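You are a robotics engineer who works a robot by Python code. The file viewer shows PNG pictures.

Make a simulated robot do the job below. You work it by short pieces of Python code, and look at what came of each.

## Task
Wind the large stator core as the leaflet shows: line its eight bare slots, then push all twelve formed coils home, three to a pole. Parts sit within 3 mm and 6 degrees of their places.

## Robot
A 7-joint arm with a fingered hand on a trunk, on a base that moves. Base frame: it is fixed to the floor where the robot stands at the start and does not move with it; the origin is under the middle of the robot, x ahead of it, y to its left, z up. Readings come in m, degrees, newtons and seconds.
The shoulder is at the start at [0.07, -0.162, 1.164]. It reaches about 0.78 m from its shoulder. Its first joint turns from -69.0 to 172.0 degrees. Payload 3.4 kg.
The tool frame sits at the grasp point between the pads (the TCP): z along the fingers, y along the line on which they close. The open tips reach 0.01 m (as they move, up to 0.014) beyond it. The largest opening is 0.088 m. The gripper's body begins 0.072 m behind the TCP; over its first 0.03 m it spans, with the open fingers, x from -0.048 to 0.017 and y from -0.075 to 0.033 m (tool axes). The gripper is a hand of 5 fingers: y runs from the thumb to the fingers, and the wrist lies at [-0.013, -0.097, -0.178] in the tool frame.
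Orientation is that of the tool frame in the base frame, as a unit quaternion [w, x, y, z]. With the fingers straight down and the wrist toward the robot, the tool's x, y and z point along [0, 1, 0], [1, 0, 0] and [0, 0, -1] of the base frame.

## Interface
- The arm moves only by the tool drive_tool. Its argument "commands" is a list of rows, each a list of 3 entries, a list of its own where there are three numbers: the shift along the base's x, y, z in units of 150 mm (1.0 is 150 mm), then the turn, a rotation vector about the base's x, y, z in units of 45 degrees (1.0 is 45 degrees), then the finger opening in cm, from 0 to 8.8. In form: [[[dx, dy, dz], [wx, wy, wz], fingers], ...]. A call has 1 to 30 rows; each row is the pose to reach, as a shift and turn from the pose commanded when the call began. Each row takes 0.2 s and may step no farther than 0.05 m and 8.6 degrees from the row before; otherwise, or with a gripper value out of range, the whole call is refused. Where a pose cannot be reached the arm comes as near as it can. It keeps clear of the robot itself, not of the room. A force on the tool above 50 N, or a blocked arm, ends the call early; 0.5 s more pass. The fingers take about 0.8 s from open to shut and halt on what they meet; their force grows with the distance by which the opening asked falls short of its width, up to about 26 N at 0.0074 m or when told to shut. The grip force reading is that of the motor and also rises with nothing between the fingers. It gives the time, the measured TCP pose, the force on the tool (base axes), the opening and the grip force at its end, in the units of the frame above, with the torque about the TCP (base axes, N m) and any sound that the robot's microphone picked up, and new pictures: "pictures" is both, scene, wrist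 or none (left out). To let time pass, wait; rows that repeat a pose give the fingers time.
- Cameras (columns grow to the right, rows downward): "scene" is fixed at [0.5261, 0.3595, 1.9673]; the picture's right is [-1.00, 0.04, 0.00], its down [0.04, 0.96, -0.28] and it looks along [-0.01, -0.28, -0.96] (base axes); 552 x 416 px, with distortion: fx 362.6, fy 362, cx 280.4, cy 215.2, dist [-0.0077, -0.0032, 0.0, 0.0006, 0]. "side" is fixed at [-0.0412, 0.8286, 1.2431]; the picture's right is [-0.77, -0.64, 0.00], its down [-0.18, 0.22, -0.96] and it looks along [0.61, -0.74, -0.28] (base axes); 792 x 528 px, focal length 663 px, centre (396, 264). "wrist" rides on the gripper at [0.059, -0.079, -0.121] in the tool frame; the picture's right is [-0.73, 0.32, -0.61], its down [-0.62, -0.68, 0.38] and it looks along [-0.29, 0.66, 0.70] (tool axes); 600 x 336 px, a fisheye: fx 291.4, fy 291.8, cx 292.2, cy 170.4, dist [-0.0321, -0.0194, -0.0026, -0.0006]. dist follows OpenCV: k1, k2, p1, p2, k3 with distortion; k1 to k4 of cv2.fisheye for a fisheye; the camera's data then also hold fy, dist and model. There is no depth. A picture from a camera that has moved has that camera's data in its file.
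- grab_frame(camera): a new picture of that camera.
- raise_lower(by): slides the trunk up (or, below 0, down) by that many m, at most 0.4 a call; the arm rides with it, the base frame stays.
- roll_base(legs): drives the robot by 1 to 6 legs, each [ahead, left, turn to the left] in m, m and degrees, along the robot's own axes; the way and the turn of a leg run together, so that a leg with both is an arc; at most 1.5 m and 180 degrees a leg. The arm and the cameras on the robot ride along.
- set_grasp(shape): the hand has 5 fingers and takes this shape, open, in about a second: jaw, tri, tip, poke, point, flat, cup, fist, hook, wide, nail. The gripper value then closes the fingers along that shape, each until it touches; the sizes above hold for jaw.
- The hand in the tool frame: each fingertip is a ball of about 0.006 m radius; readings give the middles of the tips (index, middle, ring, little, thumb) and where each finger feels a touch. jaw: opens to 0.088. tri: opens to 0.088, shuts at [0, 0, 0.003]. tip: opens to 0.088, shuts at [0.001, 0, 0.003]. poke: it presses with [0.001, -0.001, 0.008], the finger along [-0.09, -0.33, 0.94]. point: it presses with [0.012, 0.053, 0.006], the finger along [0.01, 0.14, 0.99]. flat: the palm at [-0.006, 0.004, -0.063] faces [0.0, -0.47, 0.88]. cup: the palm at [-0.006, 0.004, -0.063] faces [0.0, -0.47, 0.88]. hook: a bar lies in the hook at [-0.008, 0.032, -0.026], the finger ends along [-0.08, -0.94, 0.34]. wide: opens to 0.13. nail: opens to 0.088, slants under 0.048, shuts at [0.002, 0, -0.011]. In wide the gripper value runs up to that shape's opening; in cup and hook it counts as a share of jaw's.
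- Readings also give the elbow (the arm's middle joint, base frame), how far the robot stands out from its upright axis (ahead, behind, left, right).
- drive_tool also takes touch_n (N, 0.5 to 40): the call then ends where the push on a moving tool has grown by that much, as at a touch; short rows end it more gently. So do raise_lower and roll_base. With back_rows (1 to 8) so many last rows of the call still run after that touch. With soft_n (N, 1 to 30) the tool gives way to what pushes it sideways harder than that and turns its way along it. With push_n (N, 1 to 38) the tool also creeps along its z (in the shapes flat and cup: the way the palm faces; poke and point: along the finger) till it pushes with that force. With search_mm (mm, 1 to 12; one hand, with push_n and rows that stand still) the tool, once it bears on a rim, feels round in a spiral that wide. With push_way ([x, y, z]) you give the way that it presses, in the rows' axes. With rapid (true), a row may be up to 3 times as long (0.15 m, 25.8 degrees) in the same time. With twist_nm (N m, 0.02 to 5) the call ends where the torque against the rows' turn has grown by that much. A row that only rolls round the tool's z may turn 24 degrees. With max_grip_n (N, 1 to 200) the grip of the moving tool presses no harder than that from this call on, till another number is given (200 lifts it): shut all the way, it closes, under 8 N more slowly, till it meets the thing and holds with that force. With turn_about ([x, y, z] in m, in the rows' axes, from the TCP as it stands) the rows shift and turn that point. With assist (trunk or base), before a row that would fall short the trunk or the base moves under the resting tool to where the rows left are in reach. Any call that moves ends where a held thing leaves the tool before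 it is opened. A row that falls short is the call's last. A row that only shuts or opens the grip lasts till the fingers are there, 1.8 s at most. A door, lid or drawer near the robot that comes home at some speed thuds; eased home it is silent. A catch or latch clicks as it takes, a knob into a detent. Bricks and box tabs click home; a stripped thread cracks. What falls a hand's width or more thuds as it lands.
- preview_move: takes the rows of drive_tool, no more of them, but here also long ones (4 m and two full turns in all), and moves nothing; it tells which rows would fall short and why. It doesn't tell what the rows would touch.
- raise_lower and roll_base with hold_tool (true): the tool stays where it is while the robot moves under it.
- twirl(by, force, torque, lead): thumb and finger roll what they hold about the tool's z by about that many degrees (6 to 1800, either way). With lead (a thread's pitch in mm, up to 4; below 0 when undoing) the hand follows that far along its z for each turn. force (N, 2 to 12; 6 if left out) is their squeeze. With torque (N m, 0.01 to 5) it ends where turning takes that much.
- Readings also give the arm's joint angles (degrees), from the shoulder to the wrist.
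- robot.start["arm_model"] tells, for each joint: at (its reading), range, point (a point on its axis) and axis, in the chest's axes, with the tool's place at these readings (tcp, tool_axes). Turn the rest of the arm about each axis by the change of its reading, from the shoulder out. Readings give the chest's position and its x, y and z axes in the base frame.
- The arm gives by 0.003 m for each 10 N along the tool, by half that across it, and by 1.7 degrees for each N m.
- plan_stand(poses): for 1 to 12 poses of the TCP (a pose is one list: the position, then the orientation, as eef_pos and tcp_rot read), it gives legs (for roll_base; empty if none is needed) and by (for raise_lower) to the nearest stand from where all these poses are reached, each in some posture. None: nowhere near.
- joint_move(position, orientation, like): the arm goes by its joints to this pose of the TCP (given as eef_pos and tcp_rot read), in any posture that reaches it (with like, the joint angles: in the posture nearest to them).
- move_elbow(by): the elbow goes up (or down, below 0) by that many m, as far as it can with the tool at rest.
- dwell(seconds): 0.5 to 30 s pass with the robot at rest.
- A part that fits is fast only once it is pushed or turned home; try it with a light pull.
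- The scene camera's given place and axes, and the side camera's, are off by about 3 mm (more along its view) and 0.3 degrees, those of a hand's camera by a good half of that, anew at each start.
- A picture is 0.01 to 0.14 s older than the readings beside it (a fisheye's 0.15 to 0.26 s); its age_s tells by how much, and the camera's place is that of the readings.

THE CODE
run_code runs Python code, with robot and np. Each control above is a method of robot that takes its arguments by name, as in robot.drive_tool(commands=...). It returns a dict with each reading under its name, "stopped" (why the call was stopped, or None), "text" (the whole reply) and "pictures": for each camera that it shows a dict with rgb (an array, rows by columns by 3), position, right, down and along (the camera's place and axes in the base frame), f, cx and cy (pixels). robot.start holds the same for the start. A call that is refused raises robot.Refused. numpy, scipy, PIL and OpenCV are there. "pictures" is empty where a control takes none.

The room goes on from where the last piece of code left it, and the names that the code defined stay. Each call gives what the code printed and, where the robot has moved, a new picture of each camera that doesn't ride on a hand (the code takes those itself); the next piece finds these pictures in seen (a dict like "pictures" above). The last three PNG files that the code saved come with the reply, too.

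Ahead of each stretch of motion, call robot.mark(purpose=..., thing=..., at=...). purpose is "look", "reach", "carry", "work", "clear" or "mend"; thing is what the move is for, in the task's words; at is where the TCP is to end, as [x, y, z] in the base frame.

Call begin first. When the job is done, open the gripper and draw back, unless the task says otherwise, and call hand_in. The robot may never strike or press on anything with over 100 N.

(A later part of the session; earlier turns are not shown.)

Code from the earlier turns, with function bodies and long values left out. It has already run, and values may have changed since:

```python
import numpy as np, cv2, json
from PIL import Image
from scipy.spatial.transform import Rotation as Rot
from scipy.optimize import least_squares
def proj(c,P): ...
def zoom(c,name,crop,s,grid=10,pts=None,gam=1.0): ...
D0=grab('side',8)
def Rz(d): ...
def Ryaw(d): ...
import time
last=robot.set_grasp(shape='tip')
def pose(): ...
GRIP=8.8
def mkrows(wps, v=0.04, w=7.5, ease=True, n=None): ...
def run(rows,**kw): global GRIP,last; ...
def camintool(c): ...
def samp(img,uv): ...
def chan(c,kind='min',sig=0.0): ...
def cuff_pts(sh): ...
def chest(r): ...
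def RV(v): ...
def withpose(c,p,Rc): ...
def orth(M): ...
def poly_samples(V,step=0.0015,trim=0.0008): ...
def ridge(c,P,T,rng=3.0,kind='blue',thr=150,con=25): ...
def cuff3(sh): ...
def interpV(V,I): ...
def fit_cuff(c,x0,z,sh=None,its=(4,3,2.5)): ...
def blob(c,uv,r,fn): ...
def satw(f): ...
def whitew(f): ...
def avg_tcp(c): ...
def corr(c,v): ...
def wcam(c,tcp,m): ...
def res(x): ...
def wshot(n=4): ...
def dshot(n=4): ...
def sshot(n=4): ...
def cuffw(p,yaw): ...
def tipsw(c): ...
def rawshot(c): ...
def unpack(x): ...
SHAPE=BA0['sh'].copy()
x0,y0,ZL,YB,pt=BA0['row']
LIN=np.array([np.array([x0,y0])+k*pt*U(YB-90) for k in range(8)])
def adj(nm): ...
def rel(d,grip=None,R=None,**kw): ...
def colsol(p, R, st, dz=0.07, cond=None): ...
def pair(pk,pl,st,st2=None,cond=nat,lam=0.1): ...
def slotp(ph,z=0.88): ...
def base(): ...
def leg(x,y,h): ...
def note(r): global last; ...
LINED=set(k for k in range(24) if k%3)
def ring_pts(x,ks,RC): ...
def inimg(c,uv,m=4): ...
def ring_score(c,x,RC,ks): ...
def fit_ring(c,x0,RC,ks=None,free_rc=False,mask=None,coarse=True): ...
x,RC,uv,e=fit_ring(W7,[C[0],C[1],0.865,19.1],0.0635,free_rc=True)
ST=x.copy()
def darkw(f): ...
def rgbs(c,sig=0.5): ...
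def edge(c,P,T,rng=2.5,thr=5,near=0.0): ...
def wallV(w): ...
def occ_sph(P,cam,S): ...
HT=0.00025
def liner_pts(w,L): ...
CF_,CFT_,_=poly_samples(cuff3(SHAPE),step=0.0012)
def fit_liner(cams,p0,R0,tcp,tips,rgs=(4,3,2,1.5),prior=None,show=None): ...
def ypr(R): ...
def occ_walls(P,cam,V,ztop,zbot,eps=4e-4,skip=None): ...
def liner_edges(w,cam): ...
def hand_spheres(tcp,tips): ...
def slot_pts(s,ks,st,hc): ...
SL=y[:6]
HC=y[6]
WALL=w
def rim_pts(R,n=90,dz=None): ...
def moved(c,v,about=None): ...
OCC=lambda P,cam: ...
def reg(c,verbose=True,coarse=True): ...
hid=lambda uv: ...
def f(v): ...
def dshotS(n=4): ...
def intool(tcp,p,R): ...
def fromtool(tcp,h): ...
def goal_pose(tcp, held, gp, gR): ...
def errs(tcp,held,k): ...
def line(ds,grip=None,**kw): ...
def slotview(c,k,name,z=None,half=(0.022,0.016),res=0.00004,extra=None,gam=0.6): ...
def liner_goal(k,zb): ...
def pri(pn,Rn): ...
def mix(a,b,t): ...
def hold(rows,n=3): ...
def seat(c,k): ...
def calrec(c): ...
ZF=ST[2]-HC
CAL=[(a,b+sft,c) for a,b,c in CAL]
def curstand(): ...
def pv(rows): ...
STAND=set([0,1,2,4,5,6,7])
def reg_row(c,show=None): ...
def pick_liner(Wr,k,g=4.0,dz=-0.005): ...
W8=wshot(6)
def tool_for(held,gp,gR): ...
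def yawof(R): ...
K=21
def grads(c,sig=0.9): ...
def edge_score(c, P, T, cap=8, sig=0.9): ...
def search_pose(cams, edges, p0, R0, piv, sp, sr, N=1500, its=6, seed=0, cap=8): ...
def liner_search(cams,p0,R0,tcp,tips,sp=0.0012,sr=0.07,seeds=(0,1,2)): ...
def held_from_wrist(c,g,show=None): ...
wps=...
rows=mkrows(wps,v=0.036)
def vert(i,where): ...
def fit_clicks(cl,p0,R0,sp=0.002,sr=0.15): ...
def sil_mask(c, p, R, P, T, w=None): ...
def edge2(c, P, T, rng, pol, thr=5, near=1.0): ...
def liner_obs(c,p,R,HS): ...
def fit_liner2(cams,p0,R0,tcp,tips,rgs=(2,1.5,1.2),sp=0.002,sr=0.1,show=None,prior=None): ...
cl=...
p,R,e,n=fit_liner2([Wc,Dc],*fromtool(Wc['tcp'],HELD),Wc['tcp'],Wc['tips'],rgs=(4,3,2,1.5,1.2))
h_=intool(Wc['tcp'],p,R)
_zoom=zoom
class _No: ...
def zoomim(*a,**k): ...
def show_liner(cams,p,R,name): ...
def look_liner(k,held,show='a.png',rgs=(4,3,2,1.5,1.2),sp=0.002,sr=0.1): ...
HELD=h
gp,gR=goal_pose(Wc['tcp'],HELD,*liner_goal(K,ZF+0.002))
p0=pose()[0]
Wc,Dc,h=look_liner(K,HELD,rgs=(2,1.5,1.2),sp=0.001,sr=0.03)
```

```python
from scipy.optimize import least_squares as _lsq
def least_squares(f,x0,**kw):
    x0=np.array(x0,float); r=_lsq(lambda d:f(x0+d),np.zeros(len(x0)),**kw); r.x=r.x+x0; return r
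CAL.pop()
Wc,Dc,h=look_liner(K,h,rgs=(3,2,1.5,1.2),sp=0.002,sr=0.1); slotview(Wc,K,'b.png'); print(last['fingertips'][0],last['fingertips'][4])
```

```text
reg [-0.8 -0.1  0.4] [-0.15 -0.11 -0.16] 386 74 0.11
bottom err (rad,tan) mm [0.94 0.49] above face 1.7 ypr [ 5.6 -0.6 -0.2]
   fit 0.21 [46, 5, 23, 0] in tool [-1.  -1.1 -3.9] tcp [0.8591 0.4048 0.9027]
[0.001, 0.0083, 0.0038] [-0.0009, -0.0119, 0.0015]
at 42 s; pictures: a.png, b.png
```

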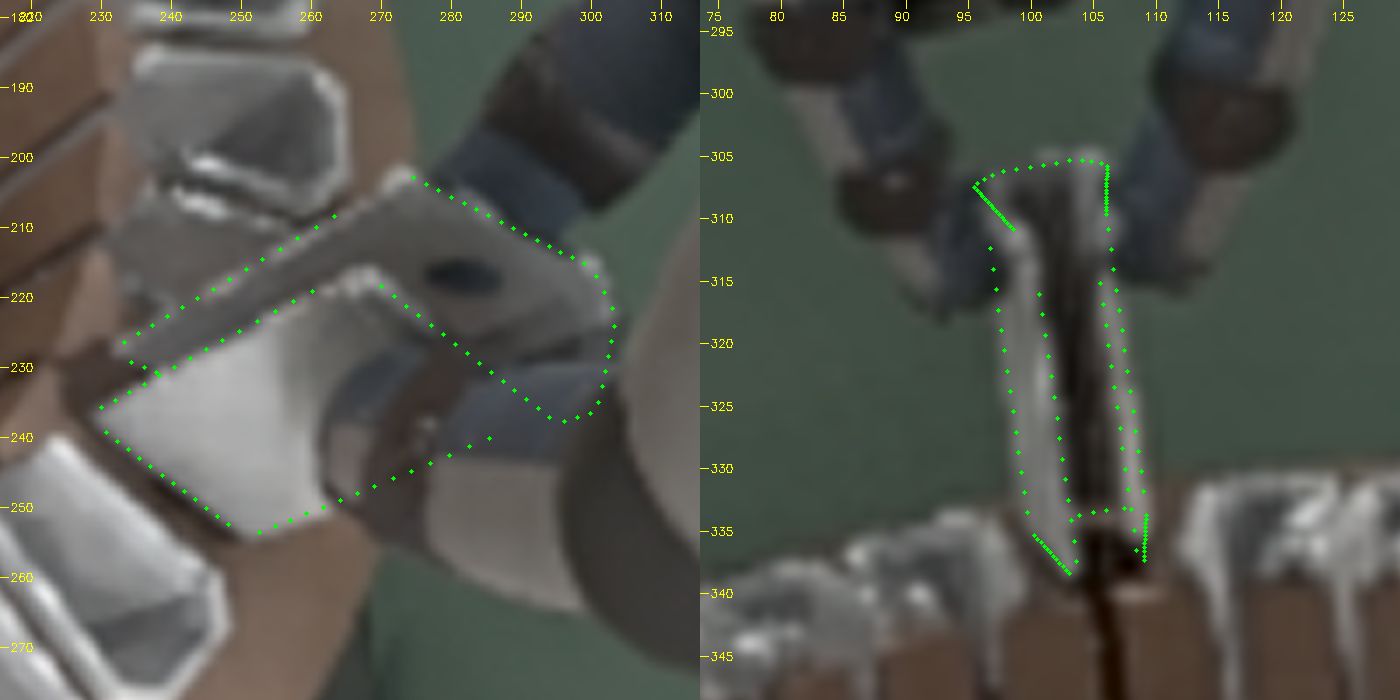

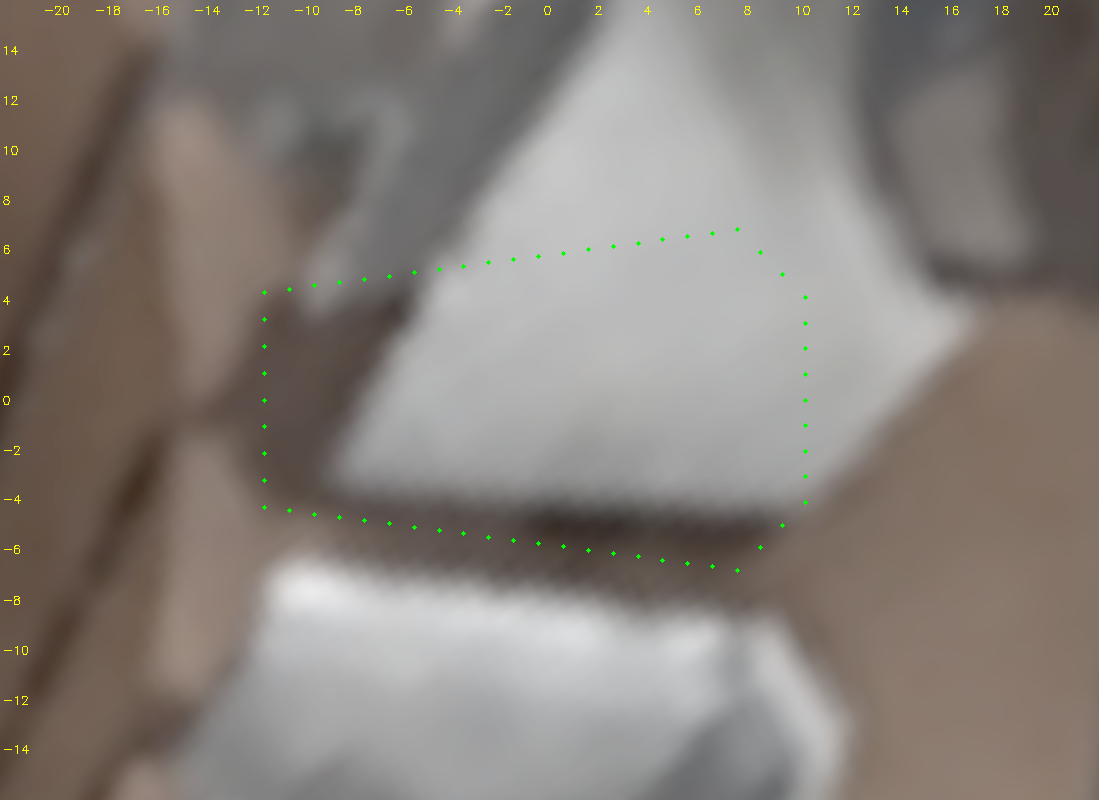

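```python
HELD=h
gp,gR=goal_pose(Wc['tcp'],HELD,*liner_goal(K,ZF+0.0015)); print(gp-pose()[0])
run(hold(mkrows([(gp,gR,None)],n=2,ease=False)))
Wc,Dc,h=look_liner(K,HELD,rgs=(3,2,1.5,1.2),sp=0.001,sr=0.05); errs(Wc['tcp'],HELD,K); slotview(Wc,K,'b.png');
```

```text
[-0.0006 -0.0003 -0.0002]
t 43.5 pos [0.8591 0.4055 0.9021] yaw 57.9 F [0.1, 0.1, -0.3] T [0.0, 0.03, 0.02] w 0.0073 ff 3.9 stop None
    mean force: [-0.05, 0.14, 0.3] | touch: [[-0.0005, 0.0042, 0.0017], -, -, -, [0.0, -0.0074, 0.0007]] | joints allow a turn about the tool's z of: [10.0, -20.0]
reg [-0.8 -0.6  0.2] [-0.19 -0.16 -0.15] 385 69 0.1
bottom err (rad,tan) mm [-1.11 -0.02] above face 0.9 ypr [-4.4  0.5  0.8]
   fit 0.2 [47, 8, 21, 5] in tool [-0.9 -0.9 -3.2] tcp [0.8575 0.404  0.9027]
bottom err (rad,tan) mm [-0.85 -1.03] above face 1.6 ypr [ 0.2  0.2 -0.2]
at 44 s; pictures: scene, side, a.png, b.png
```

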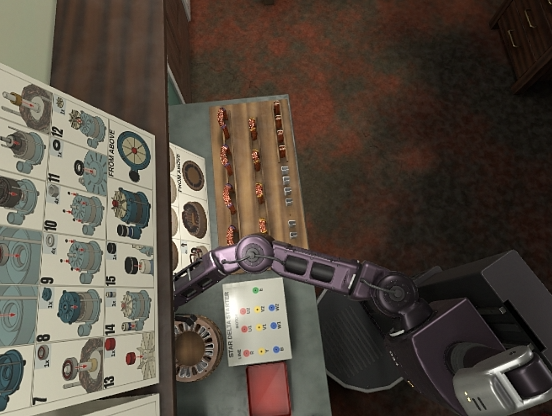

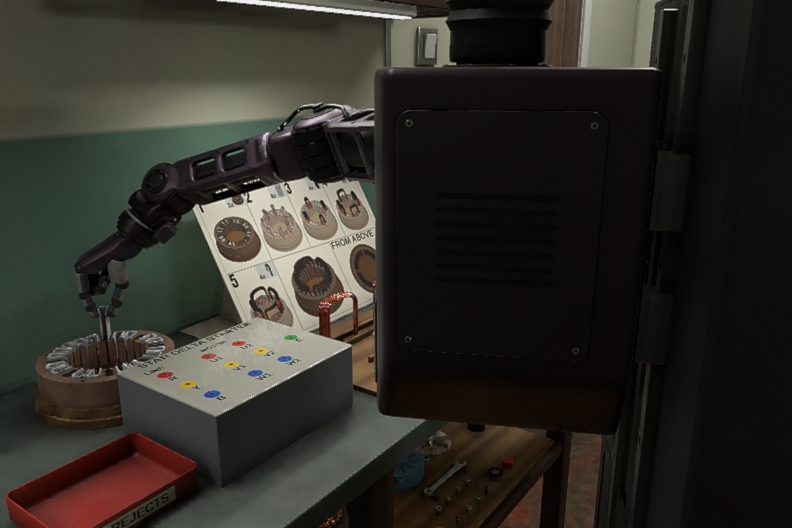

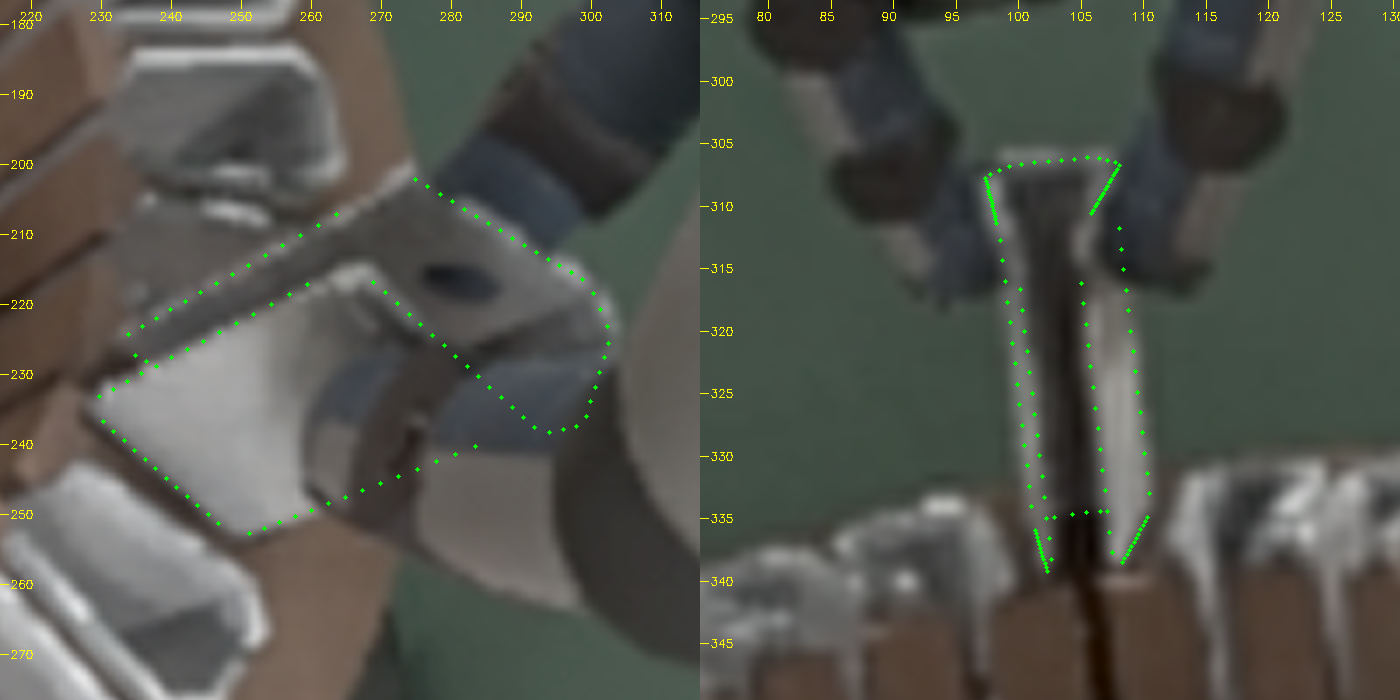

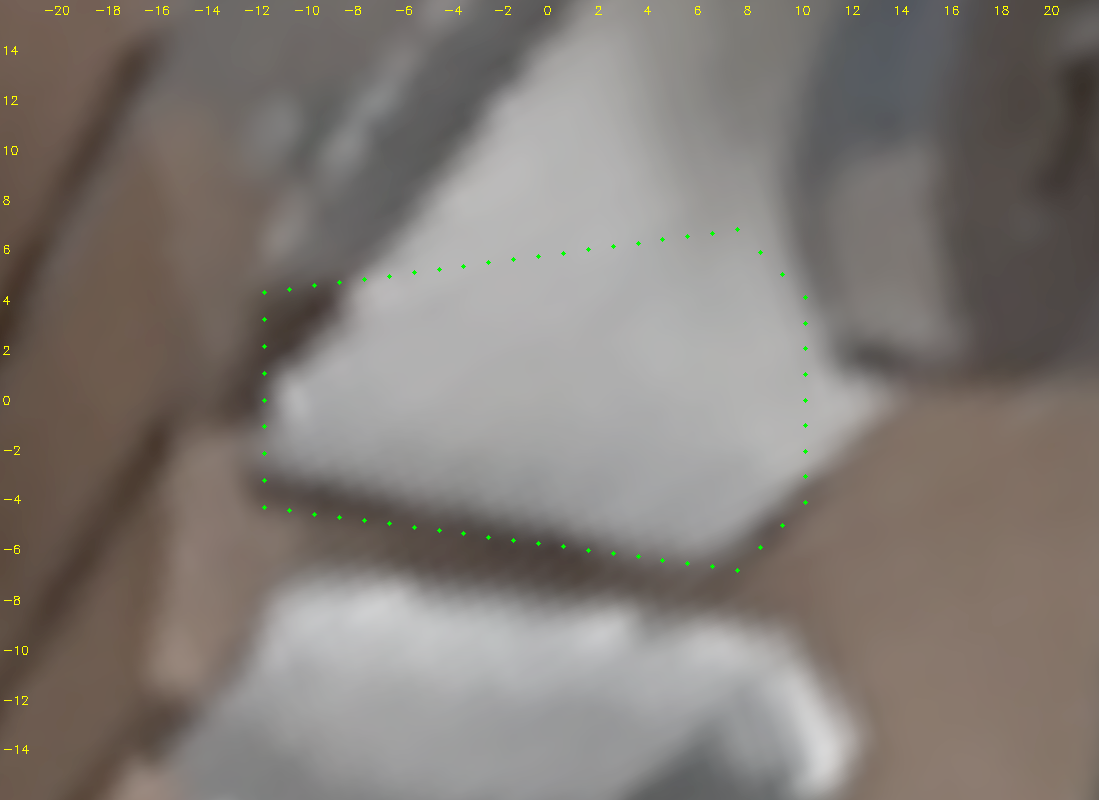

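```python
def Ry(d): return Rot.from_euler('y',d,degrees=True).as_matrix()
def liner_at(k,xf,zf,th,yf=0):
    Rk=Rz(ST[3]+15*k); R=Rk@Ry(-th); F=np.r_[ST[:2],ZF]+Rk@[RC+xf/1000,yf/1000,zf/1000]
    return F-R@[WALL[0],0,-WALL[6]],R
def relrows(tcp,poses,grip=None):
    g=GRIP if grip is None else grip
    return [[((p-tcp[0])/0.15).tolist(),(Rot.from_matrix(R@tcp[1].T).as_rotvec()/np.radians(45)).tolist(),g] for p,R in poses]
TILT=[(-7.5,-0.3,10),(-8,-2.0,10),(-10,-2.1,10),(-11.7,-2.3,10),(-11.6,-4.5,8),(-11.2,-7,4),(-10.9,-10,1),(-10.8,-14,0)]
def insert_rows(tcp,held,k,pre=()):
    path=list(pre)+TILT; poses=[tool_for(held,*liner_at(k,*a)) for a in path]
    zend=ST[2]+0.0118; p,R=poses[-1]
    for z in np.linspace(p[2],zend,4)[1:]: poses.append((np.r_[p[:2],z],R))
    return relrows(tcp,poses)
HELD=mix(h,HELD,0.4)
rows=insert_rows(Wc['tcp'],HELD,K,pre=[(-9.5,2,5),(-7.5,1.8,10)])
if pv(rows):
    run(hold(rows,2),touch_n=3)
    Wc=reg(wshot(4)); errs(Wc['tcp'],HELD,K); Dc=dshotS(4); show_liner([Wc,Dc],*fromtool(Wc['tcp'],HELD),'a.png')
```

```text
13 every row is in reach
t 46.7 pos [0.862  0.4044 0.8768] yaw 60.2 F [-2.4, 1.0, 0.9] T [0.0, -0.03, 0.01] w 0.0068 ff 4.3 stop None
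    mean force: [-1.04, 0.57, 0.94] | touch: [[0.0004, 0.0055, 0.0021], -, -, -, [-0.0001, -0.0074, 0.0012]] | joints allow a turn about the tool's z of: [20.0, -10.0]
reg [-1.4  0.1  0.4] [-0.11 -0.16 -0.14] 363 64 0.11
bottom err (rad,tan) mm [1.21 0.38] above face -23.7 ypr [-0.4 -0.1  0.1]
at 47 s; pictures: scene, side, a.png
```

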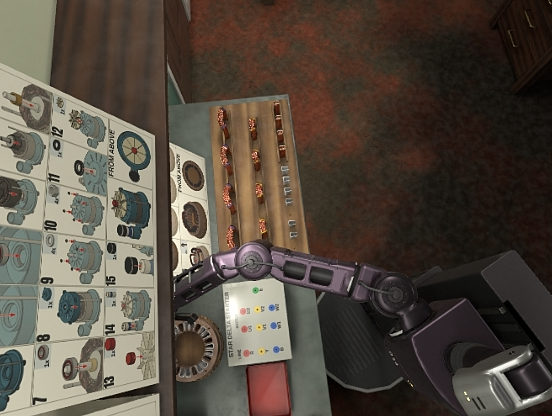

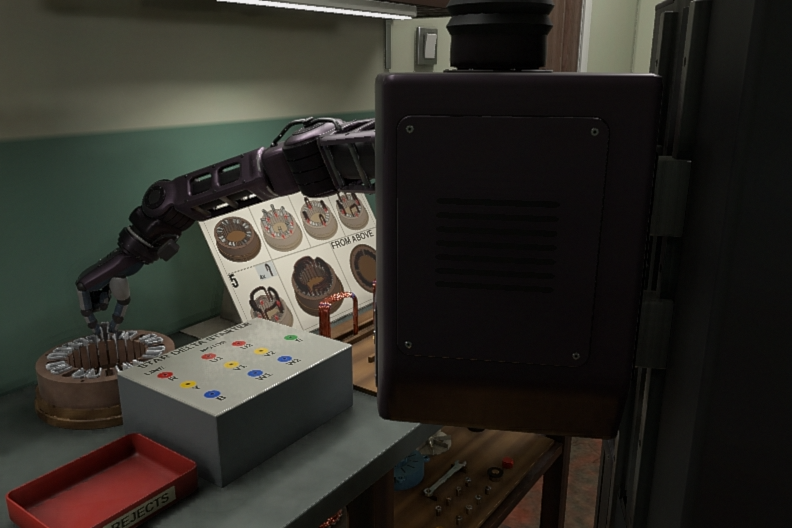

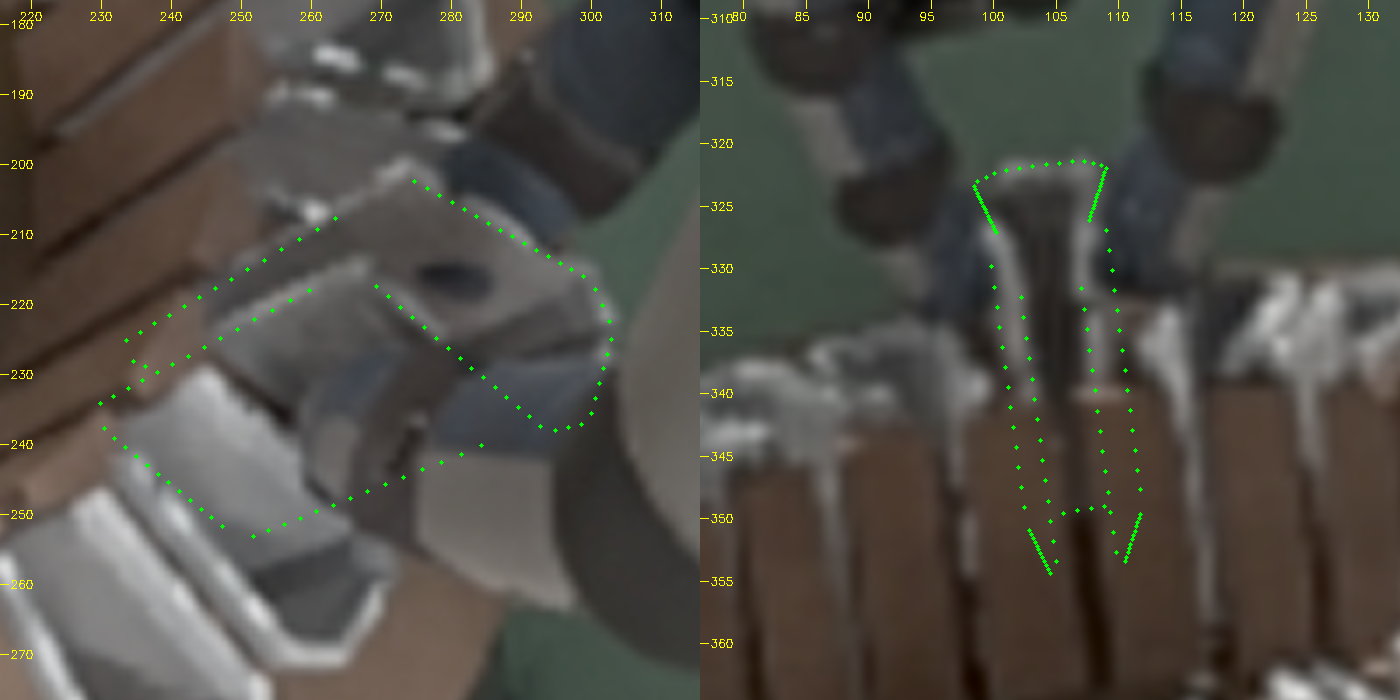

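```python
def release(op=2.4):
    robot.mark(purpose='clear',thing='slot liner',at=[float(v) for v in pose()[0]+[0,0,0.03]])
    line([[0,0,0]]*2,grip=op)
def way(a,b,ya,yb,vias,zc=0.95,za=0.03,zb=0.03,grip=None,Rb=None):
    # up from a, over the vias (x,y,share of the turn), down to b
    W=[(np.array(a)+[0,0,za],None,None)]
    for x,y,s in vias: W.append((np.array([x,y,zc]),Ryaw(ya+(yb-ya)*s),None))
    Rb=Ryaw(yb) if Rb is None else Rb
    W+=[(np.array(b)+[0,0,zb],Rb,grip),(np.array(b),Rb,grip)]; return W
def runlong(rows,**kw):
    # more than 30 rows: split, the second part counted from the first's end
    if len(rows)<=30: return run(rows,**kw)
    a=rows[:len(rows)//2]; e=a[-1]; Re=RV(np.array(e[1])*np.radians(45))
    b=[[(np.array(r[0])-e[0]).tolist(),(Rot.from_matrix(RV(np.array(r[1])*np.radians(45))@Re.T).as_rotvec()/np.radians(45)).tolist(),r[2]] for r in rows[len(rows)//2:]]
    r=run(a,**kw)
    return r if r['stopped'] else run(b,**kw)
def to_liner(i,yb,vias,do=True):
    p0,R0=pose(); b=np.r_[LIN[i]+[0.001,0],0.872]; wps=way(p0,b,yawof(R0),yb,vias,zc=0.945,grip=2.4)
    ok=pv(mkrows(wps+[(b-[0,0,0.026],None,None)],v=0.042)[:30])
    if ok and do:
        robot.mark(purpose='reach',thing='slot liner',at=[*map(float,LIN[i]),0.848])
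        runlong(hold(mkrows(wps,v=0.042),2)); print(last['joint angles'],last['elbow']); return reg_row(wshot(6),'b.png')
release(); Wc=reg(wshot(4)); seat(Wc,K); zoom(Wc,'a.png',(180,150,340,300),6,gam=0.7); LINED.add(K)
Wr=to_liner(1,94.5,[(0.76,0.35,0.2),(0.56,0.16,0.85)])
```

```text
t 48.2 pos [0.8611 0.4047 0.8766] yaw 60.2 F [-0.6, -0.1, -0.3] T [0.04, 0.0, -0.01] w 0.026 ff 0.1 stop None
    mean force: [-0.69, 0.19, 0.31] | joints allow a turn about the tool's z of: [20.0, -10.0]
reg [-0.7 -0.4 -0.4] [-0.12 -0.16 -0.14] 352 64 0.18
slot 21 cuff offset mm (at ring height) [0. 0.] yaw 0.0 1
16 every row is in reach
t 52.6 pos [0.4758 0.1034 0.8704] yaw 94.6 F [0.1, 0.1, -0.2] T [0.0, 0.01, -0.02] w 0.0257 ff 0.1 stop None
    mean force: [0.35, 0.11, -0.22] | joints allow a turn about the tool's z of: [120.0, -180.0]
[90.6, 127.7, -120.2, 103.2, 123.2, -65.8, -106.3] [0.2659, 0.0099, 1.1808]
row reg [-2.4  0.4  0.2] [-0.06  0.03 -0.01] 57 106 0.18
at 53 s; pictures: scene, side, a.png, b.png
```

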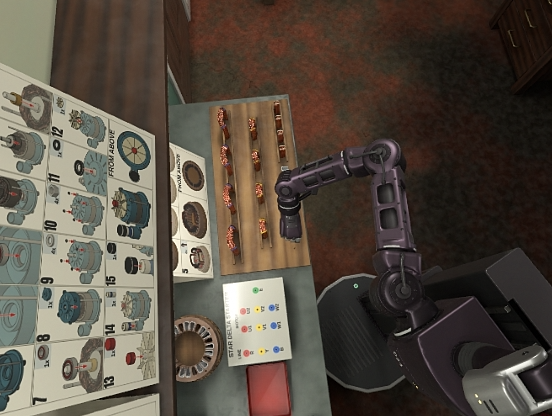

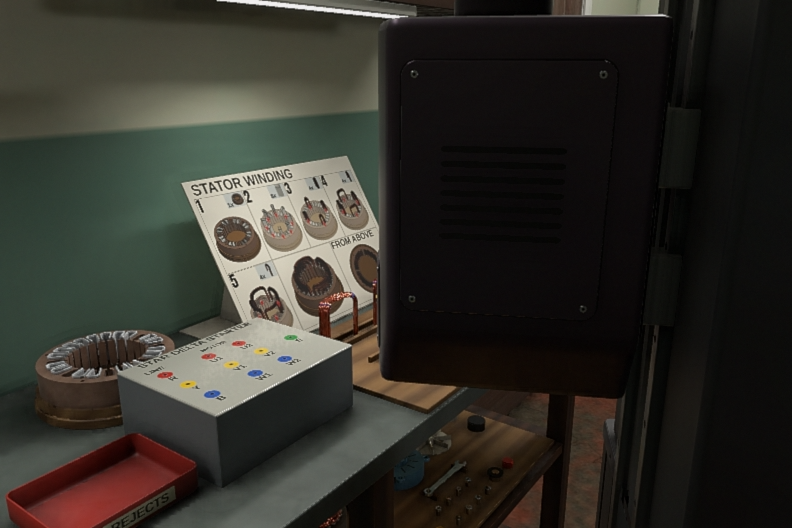

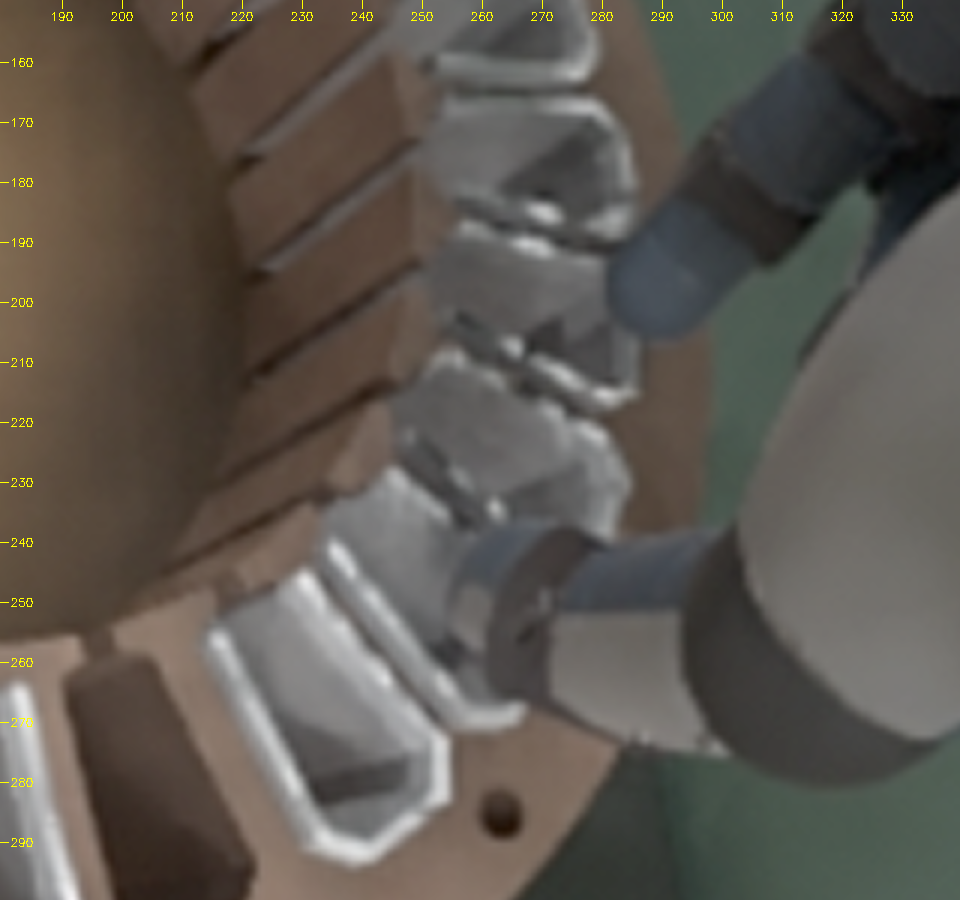

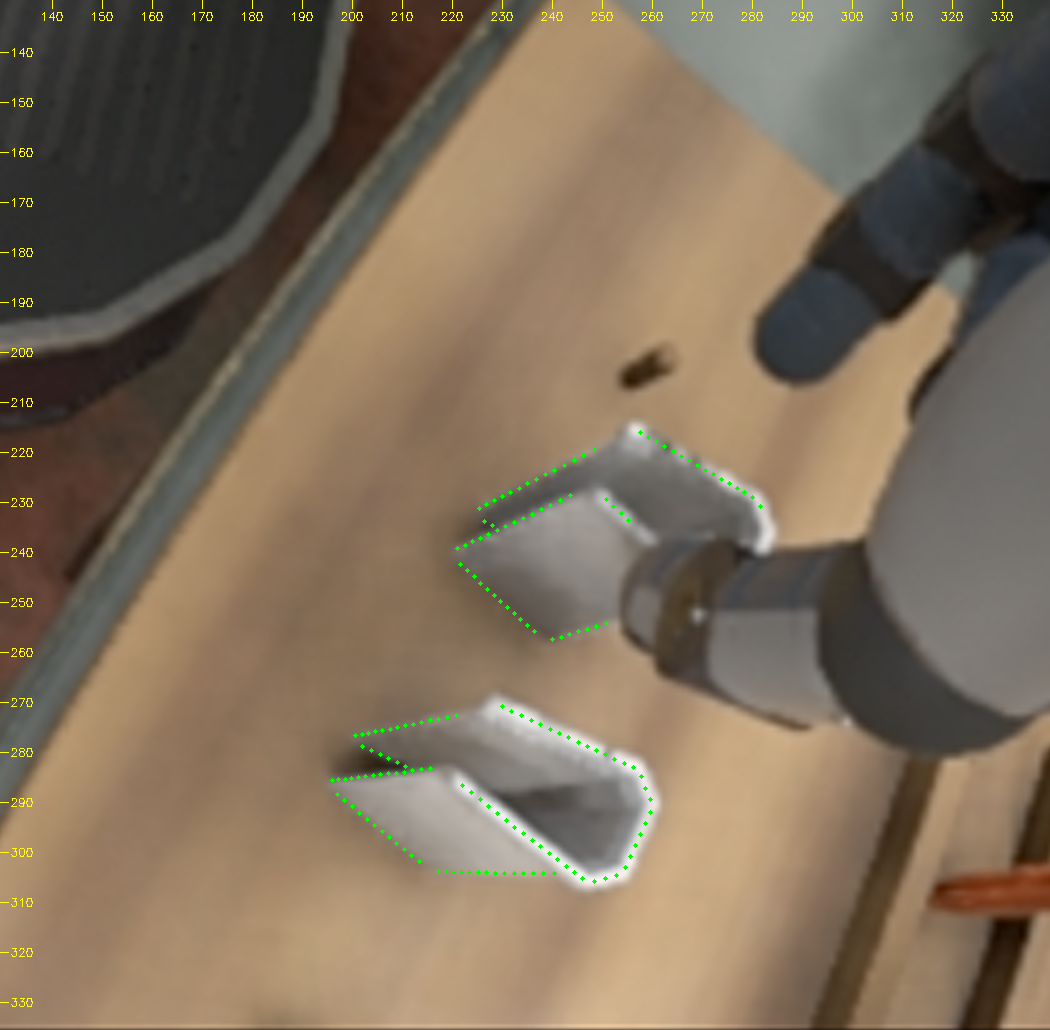

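```python
def pick_liner(Wr,k,g=4.0,dz=-0.005,dy=-0.0016):
    p,R=Wr['tcp']; d=R@(R.T@(np.r_[LIN[k],ZL]-p)-[0,dy,dz]); H=-d[2]; print('shift',np.round(d*1000,1))
    ds=[np.r_[d[:2]*0.8,-0.25*H],np.r_[d[:2],-0.6*H],np.r_[d[:2],-0.88*H],d,d]
    run([[(x/0.15).tolist(),[0,0,0],GRIP] for x in ds]+[[(d/0.15).tolist(),[0,0,0],0.0]],max_grip_n=g); STAND.discard(k)
HP=(np.array([-0.0006,-0.0015,-0.0042]),HELD[1].copy())   # usual pose of a liner in this pinch
TILT=[(-6.5,-0.3,10),(-7,-1.9,10),(-9.5,-2.1,10),(-11.7,-2.3,10),(-11.7,-4.5,8),(-11.4,-7,4),(-11.2,-10,1),(-11.2,-14,0)]
def carry_liner(k,held,vias,turn=None,zc=0.955):
    p0,R0=pose(); gp,gR=tool_for(held,*liner_at(k,-6.5,8,10)); ya=yawof(R0); yb=yawof(gR) if turn is None else turn
    wps=way(p0,gp,ya,yb,vias,zc=zc,za=0.04,zb=0.022,Rb=gR); end=tool_for(held,*liner_at(k,-11,-26,0))
    rows=mkrows(wps,v=0.038); chk=mkrows(wps+[(end[0],end[1],None)],v=0.048,w=8.4,ease=False)
    if not pv(chk[:30]): return None
    robot.mark(purpose='carry',thing='slot liner',at=[float(v) for v in end[0]])
    runlong(hold(rows,3)); print(last['joint angles'],last['elbow']); return look_liner(k,held)
pick_liner(Wr,1)
K=18; out=None
if 0.004<last['gripper_width']<0.012: out=carry_liner(K,HP,[(0.53,0.14,0.1),(0.64,0.24,0.5),(0.76,0.33,0.92)])
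if out: Wc,Dc,h=out
```

```text
shift [  3.3   0.5 -23.5]
t 55.3 pos [0.4787 0.1044 0.8492] yaw 94.6 F [0.1, -1.2, 0.4] T [-0.02, 0.03, 0.01] w 0.0075 ff 3.6 stop None
    mean force: [-0.09, -0.03, 0.01] | touch: [[0.0003, 0.0063, 0.0022], -, -, -, [-0.0016, -0.0064, 0.0007]] | joints allow a turn about the tool's z of: [120.0, -140.0]
14 every row is in reach
t 59.8 pos [0.8214 0.3734 0.9103] yaw 16.4 F [1.1, 0.0, 0.2] T [-0.03, -0.03, 0.0] w 0.0063 ff 4.0 stop None
    mean force: [0.2, 0.32, 0.17] | touch: [[0.0, 0.0053, 0.002], -, -, -, [0.0003, -0.0072, 0.0015]] | joints allow a turn about the tool's z of: [90.0, -90.0]
[71.5, 64.1, -87.6, 90.9, 39.6, -55.4, 56.1] [0.5482, 0.1635, 1.1444]
reg [ 1.5  1.4 -0.1] [-0.2  -0.28 -0.17] 409 80 0.11
bottom err (rad,tan) mm [6.93 2.3 ] above face 10.1 ypr [ -0.6 -11.4   0.9]
   fit 0.12 [27, 13, 37, 11] in tool [-2.2  0.  -3.6] tcp [0.8221 0.3733 0.9101]
at 60 s; pictures: scene, side, a.png
```

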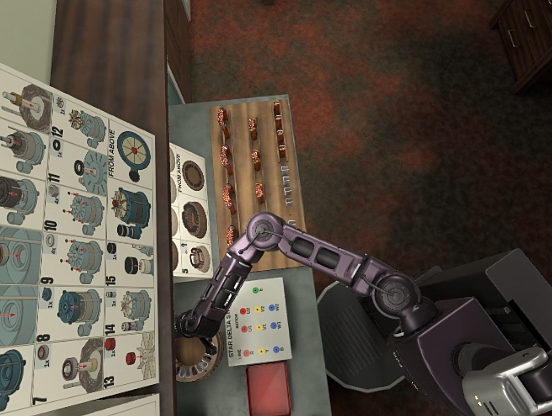

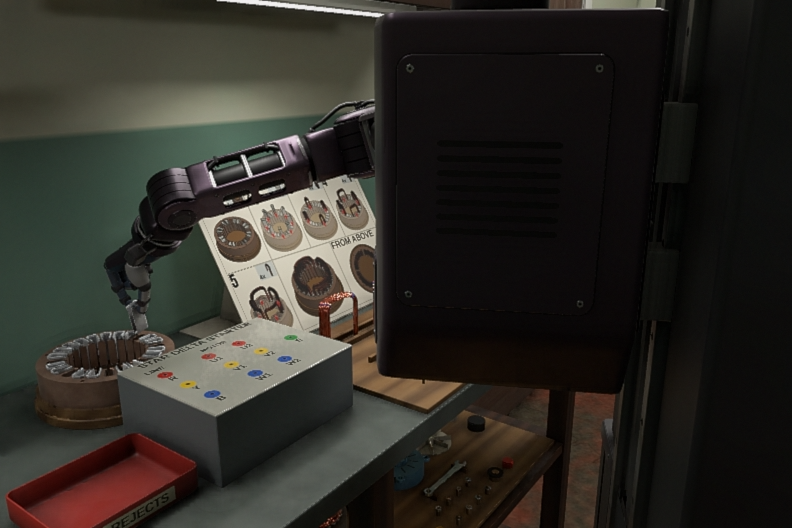

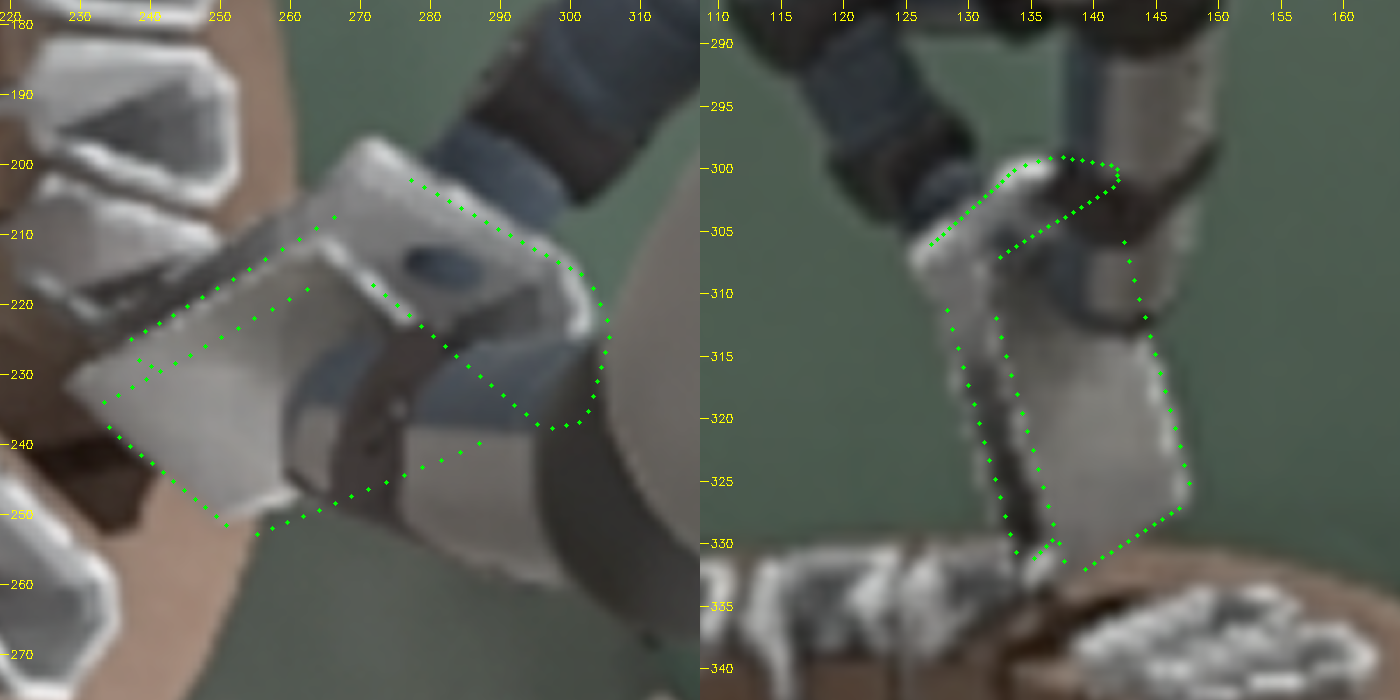

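```python
def liner_support(cams,p,R,tcp,tips):
    HS=hand_spheres(tcp,tips)*[1,1,1,1.08]; s=0
    for c in cams:
        P,T,pol=liner_obs(c,p,R,HS)
        if not len(P): continue
        Pw=P@R.T+p; uv,n,ok=edge2(c,Pw,T@R.T,1.0,pol,thr=5); d=np.abs(((proj(c,Pw)-uv)*n).sum(1)); s+=np.mean(ok*np.exp(-(d/0.6)**2))*(1.5 if c.get('model')=='fisheye' else 1)
    return s
def fit_multi(cams,p0,R0,tcp,tips,show='a.png'):
    best=[]
    for dx in (-0.0025,0,0.0025):
        for dy in (-0.0015,0.0015):
            for tl in (-3,3):
                Rv=RV(np.radians(tl)*R0[:,0]); ps=p0+R0@[dx,dy,0]
                p,R,e,n=fit_liner2(cams,ps,Rv@R0,tcp,tips,rgs=(4,2.5,1.5),sp=0.003,sr=0.12); best.append((liner_support(cams,p,R,tcp,tips),p,R))
    best.sort(key=lambda b:-b[0]); print('support',np.round([b[0] for b in best],2))
    return fit_liner2(cams,best[0][1],best[0][2],tcp,tips,rgs=(1.5,1.2),show=show)
def ferr(tcp,held,k):
    p,R=fromtool(tcp,held); Rk=Rz(ST[3]+15*k); F=Rk.T@(p+R@[WALL[0],0,-WALL[6]]-np.r_[ST[:2],ZF])-[RC,0,0]
    print('front foot (x,y,z) mm',np.round(F*1000,1),'ypr',ypr(Rk.T@R),'in tool',np.round(held[0]*1000,1))
def look_liner(k,held,show='a.png'):
    Wc=reg(wshot(6)); calrec(Wc); Dc=dshotS(6); Wc['zmin']=ZF-0.004; Dc['zmin']=ZF+0.005
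    p,R,e,n=fit_multi([Wc,Dc],*fromtool(Wc['tcp'],held),Wc['tcp'],Wc['tips'],show); h=intool(Wc['tcp'],p,R); ferr(Wc['tcp'],h,k); return Wc,Dc,h
t=time.time(); p,R,e,n=fit_multi([Wc,Dc],*fromtool(Wc['tcp'],HP),Wc['tcp'],Wc['tips']); h=intool(Wc['tcp'],p,R); ferr(Wc['tcp'],h,K); print(time.time()-t)
```

```text
support [1.75 1.68 1.65 1.51 1.5  1.49 1.44 1.42 1.26 1.04 1.03 1.02]
front foot (x,y,z) mm [-7.1  3.2  8.6] ypr [ -7.7 -13.4   7.6] in tool [ 2.9 -4.5 -5.5]
2.2650225162506104
at 60 s; pictures: a.png
```

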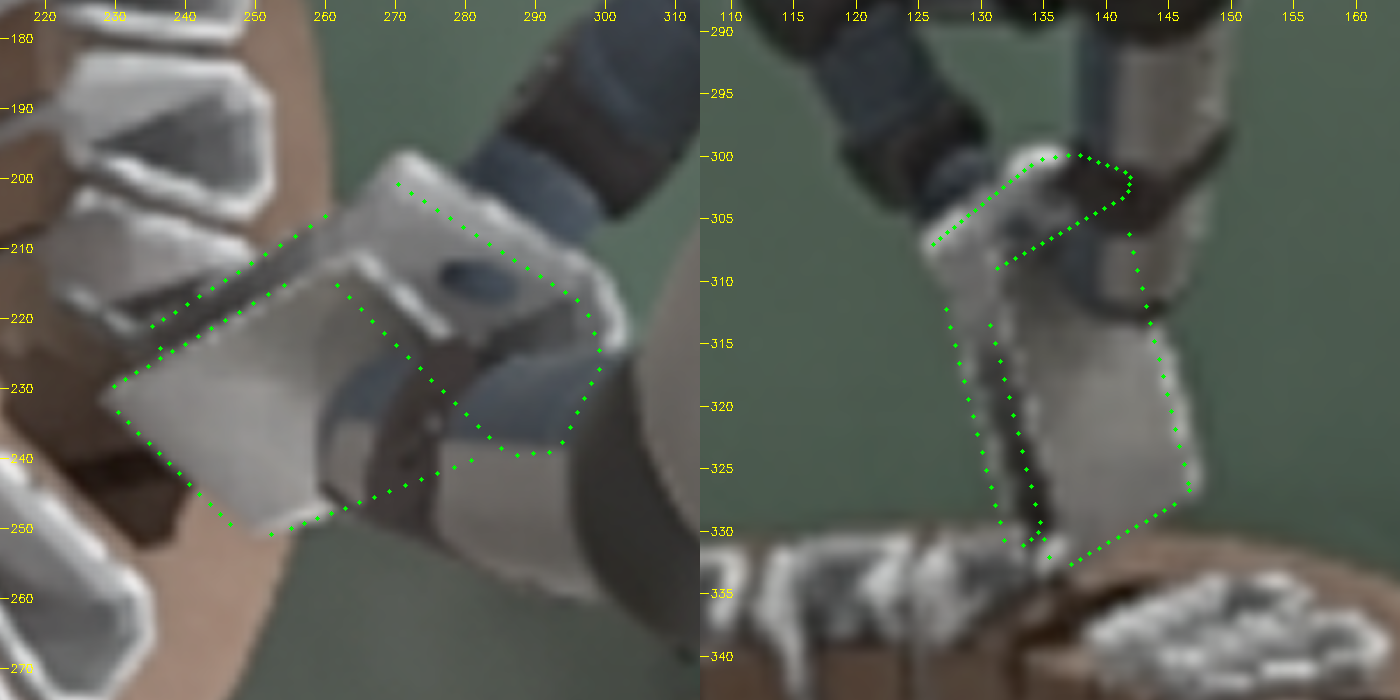

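```python
def fit_liner2(cams,p0,R0,tcp,tips,rgs=(2,1.5,1.2),sp=0.002,sr=0.1,show=None,prior=None):
    p,R=p0.copy(),R0.copy(); HS=hand_spheres(tcp,tips)*[1,1,1,1.08]
    for rg in rgs:
        E=[]
        for c in cams:
            wr=c.get('model')=='fisheye'; P,T,pol=liner_obs(c,p,R,HS)
            if len(P):
                uv,n,ok=edge2(c,P@R.T+p,T@R.T,rg if wr else max(1.2,rg*0.7),pol,thr=4); wt=np.where(pol!=0,1,0.5) if wr else np.ones(len(P)); E.append((c,P[ok],uv[ok],n[ok],wt[ok]))
            Pw=CF_@R.T+p; uv,n,ok=ridge(c,Pw,CFT_@R.T,max(2.8,rg+1.5) if wr else 1.8,thr=70,con=8); ok&=~occ_sph(Pw,c['position'],HS*[1,1,1,0.9]); E.append((c,CF_[ok],uv[ok],n[ok],np.full(ok.sum(),0.7 if wr else 0.35)))
        def f(x):
            Rn=RV(x[3:])@R; pn=p+x[:3]; pr=np.r_[(pn-p0)/sp,Rot.from_matrix(Rn@R0.T).as_rotvec()/sr]*0.4
            return np.concatenate([wt*((proj(c,P@Rn.T+pn)-uv)*n).sum(1) for c,P,uv,n,wt in E if len(P)]+[pr]+([prior(pn,Rn)] if prior else []))
        rr=least_squares(f,np.zeros(6),x_scale=[1e-3]*3+[0.02]*3,loss='cauchy',f_scale=0.35*rg); p=p+rr.x[:3]; R=RV(rr.x[3:])@R
    if show: show_liner(cams,p,R,show)
    return p,R,np.median(np.abs(rr.fun)),[len(e[1]) for e in E]
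_ls=liner_support
def liner_support(cams,p,R,tcp,tips):
    c=cams[0]; HS=hand_spheres(tcp,tips); Pw=CF_@R.T+p; vis=~occ_sph(Pw,c['position'],HS); uv,n,ok=ridge(c,Pw,CFT_@R.T,2.8,thr=70,con=8); d=np.abs(((proj(c,Pw)-uv)*n).sum(1))
    return _ls(cams,p,R,tcp,tips)+np.mean((ok*np.exp(-(d/0.9)**2))[vis])
p,R,e,n=fit_multi([Wc,Dc],*fromtool(Wc['tcp'],HP),Wc['tcp'],Wc['tips']); h=intool(Wc['tcp'],p,R); ferr(Wc['tcp'],h,K)
cl=[(Wc,vert(5,'b'),(227.5,231.5),0.5),(Wc,vert(4,'b'),(250,251.3),0.7),(Wc,vert(0,'t'),(272,197.5),1.2),(Wc,vert(5,'t'),(265,212),1.2),(Dc,vert(5,'b'),(137.5,333),1),(Dc,vert(4,'b'),(147.5,327.2),0.7),(Dc,vert(0,'t'),(126,307.3),0.7)]
p,R=fit_clicks(cl,*fromtool(Wc['tcp'],HP)); ferr(Wc['tcp'],intool(Wc['tcp'],p,R),K)
```

```text
support [2.47 2.42 2.18 2.03 2.01 2.01 1.78 1.76 1.76 1.75 1.18 1.16]
front foot (x,y,z) mm [-5.7  3.7  6.7] ypr [ -5.4 -12.8   2.1] in tool [ 1.1  0.1 -3.2]
click res [ 0.8  0.8 -0.9  0.  -0.1  0.5  0.2  0.3 -1.2  0.5 -1.3  0.1 -1.2 -0.4]
front foot (x,y,z) mm [-7.   2.6  8. ] ypr [ -3.4 -11.8   2.4] in tool [ 1.4 -1.2 -4.7]
at 60 s; pictures: a.png
```

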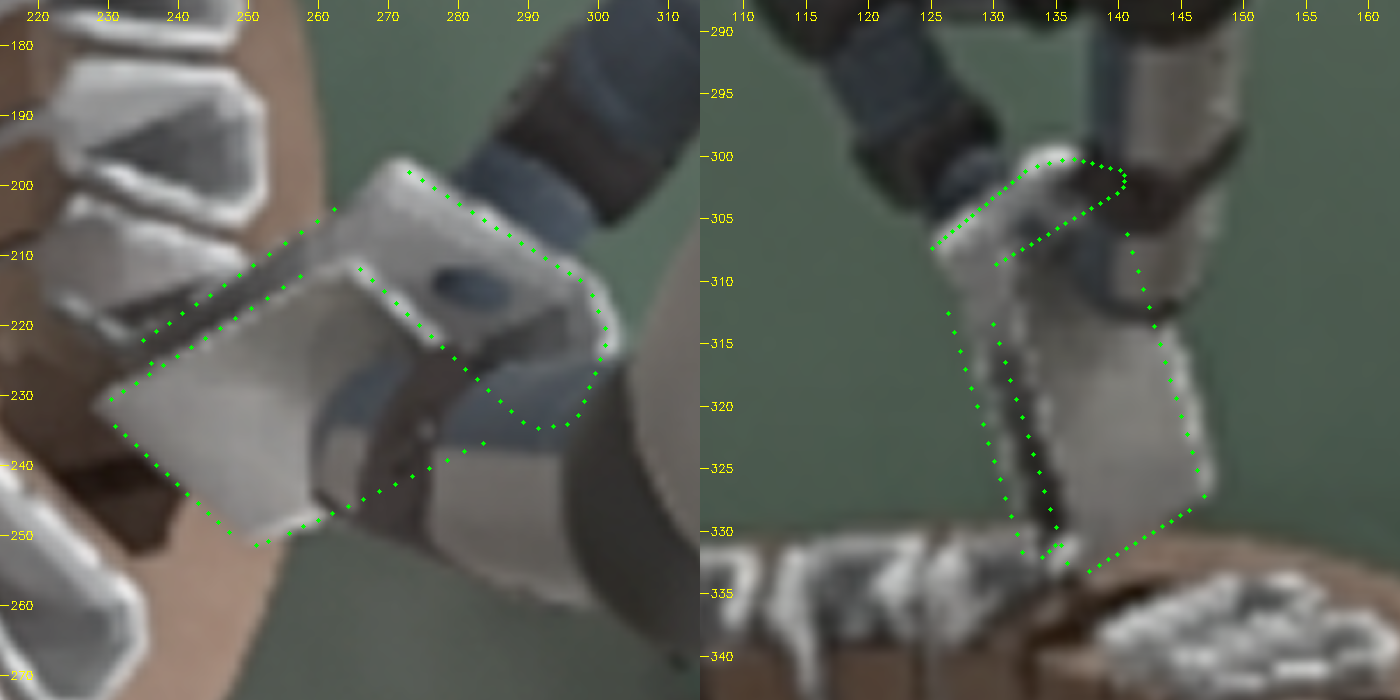

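```python
ims=[zoomim(Wc,'',(220,190,310,260),5,gam=0.75)]; ds=[zoomim(Dc,'',(115,295,160,335),10,gam=0.75)]; FR=[]
for i in range(2):
    note(robot.dwell(seconds=0.5)); a=reg(wshot(4)); b=dshotS(4); FR.append((a,b)); ims.append(zoomim(a,'',(220,190,310,260),5,gam=0.75)); ds.append(zoomim(b,'',(115,295,160,335),10,gam=0.75))
Image.fromarray(np.vstack([np.hstack(ims),np.hstack(ds)])).save('a.png')
```

```text
t 60.3 pos [0.8215 0.3733 0.9102] yaw 16.4 F [-0.3, -0.5, -0.5] T [0.06, -0.02, -0.01] w 0.0063 ff 4.0 stop None
    mean force: [0.03, 0.42, -0.02] | touch: [[-0.0001, 0.0058, 0.0015], -, -, -, [0.0007, -0.0069, 0.0013]]
reg [ 0.4 -0.   0.2] [-0.18 -0.29 -0.17] 408 77 0.11
t 60.8 pos [0.8215 0.3734 0.9102] yaw 16.4 F [-0.4, -0.2, 0.4] T [-0.03, -0.01, 0.01] w 0.0063 ff 3.9 stop None
    mean force: [0.42, -0.05, 0.0] | touch: [[0.0008, 0.0059, 0.0026], -, -, -, [0.0007, -0.0068, 0.0012]]
reg [ 0.4 -0.   0.1] [-0.18 -0.3  -0.17] 402 77 0.1
at 61 s; pictures: scene, side, a.png
```

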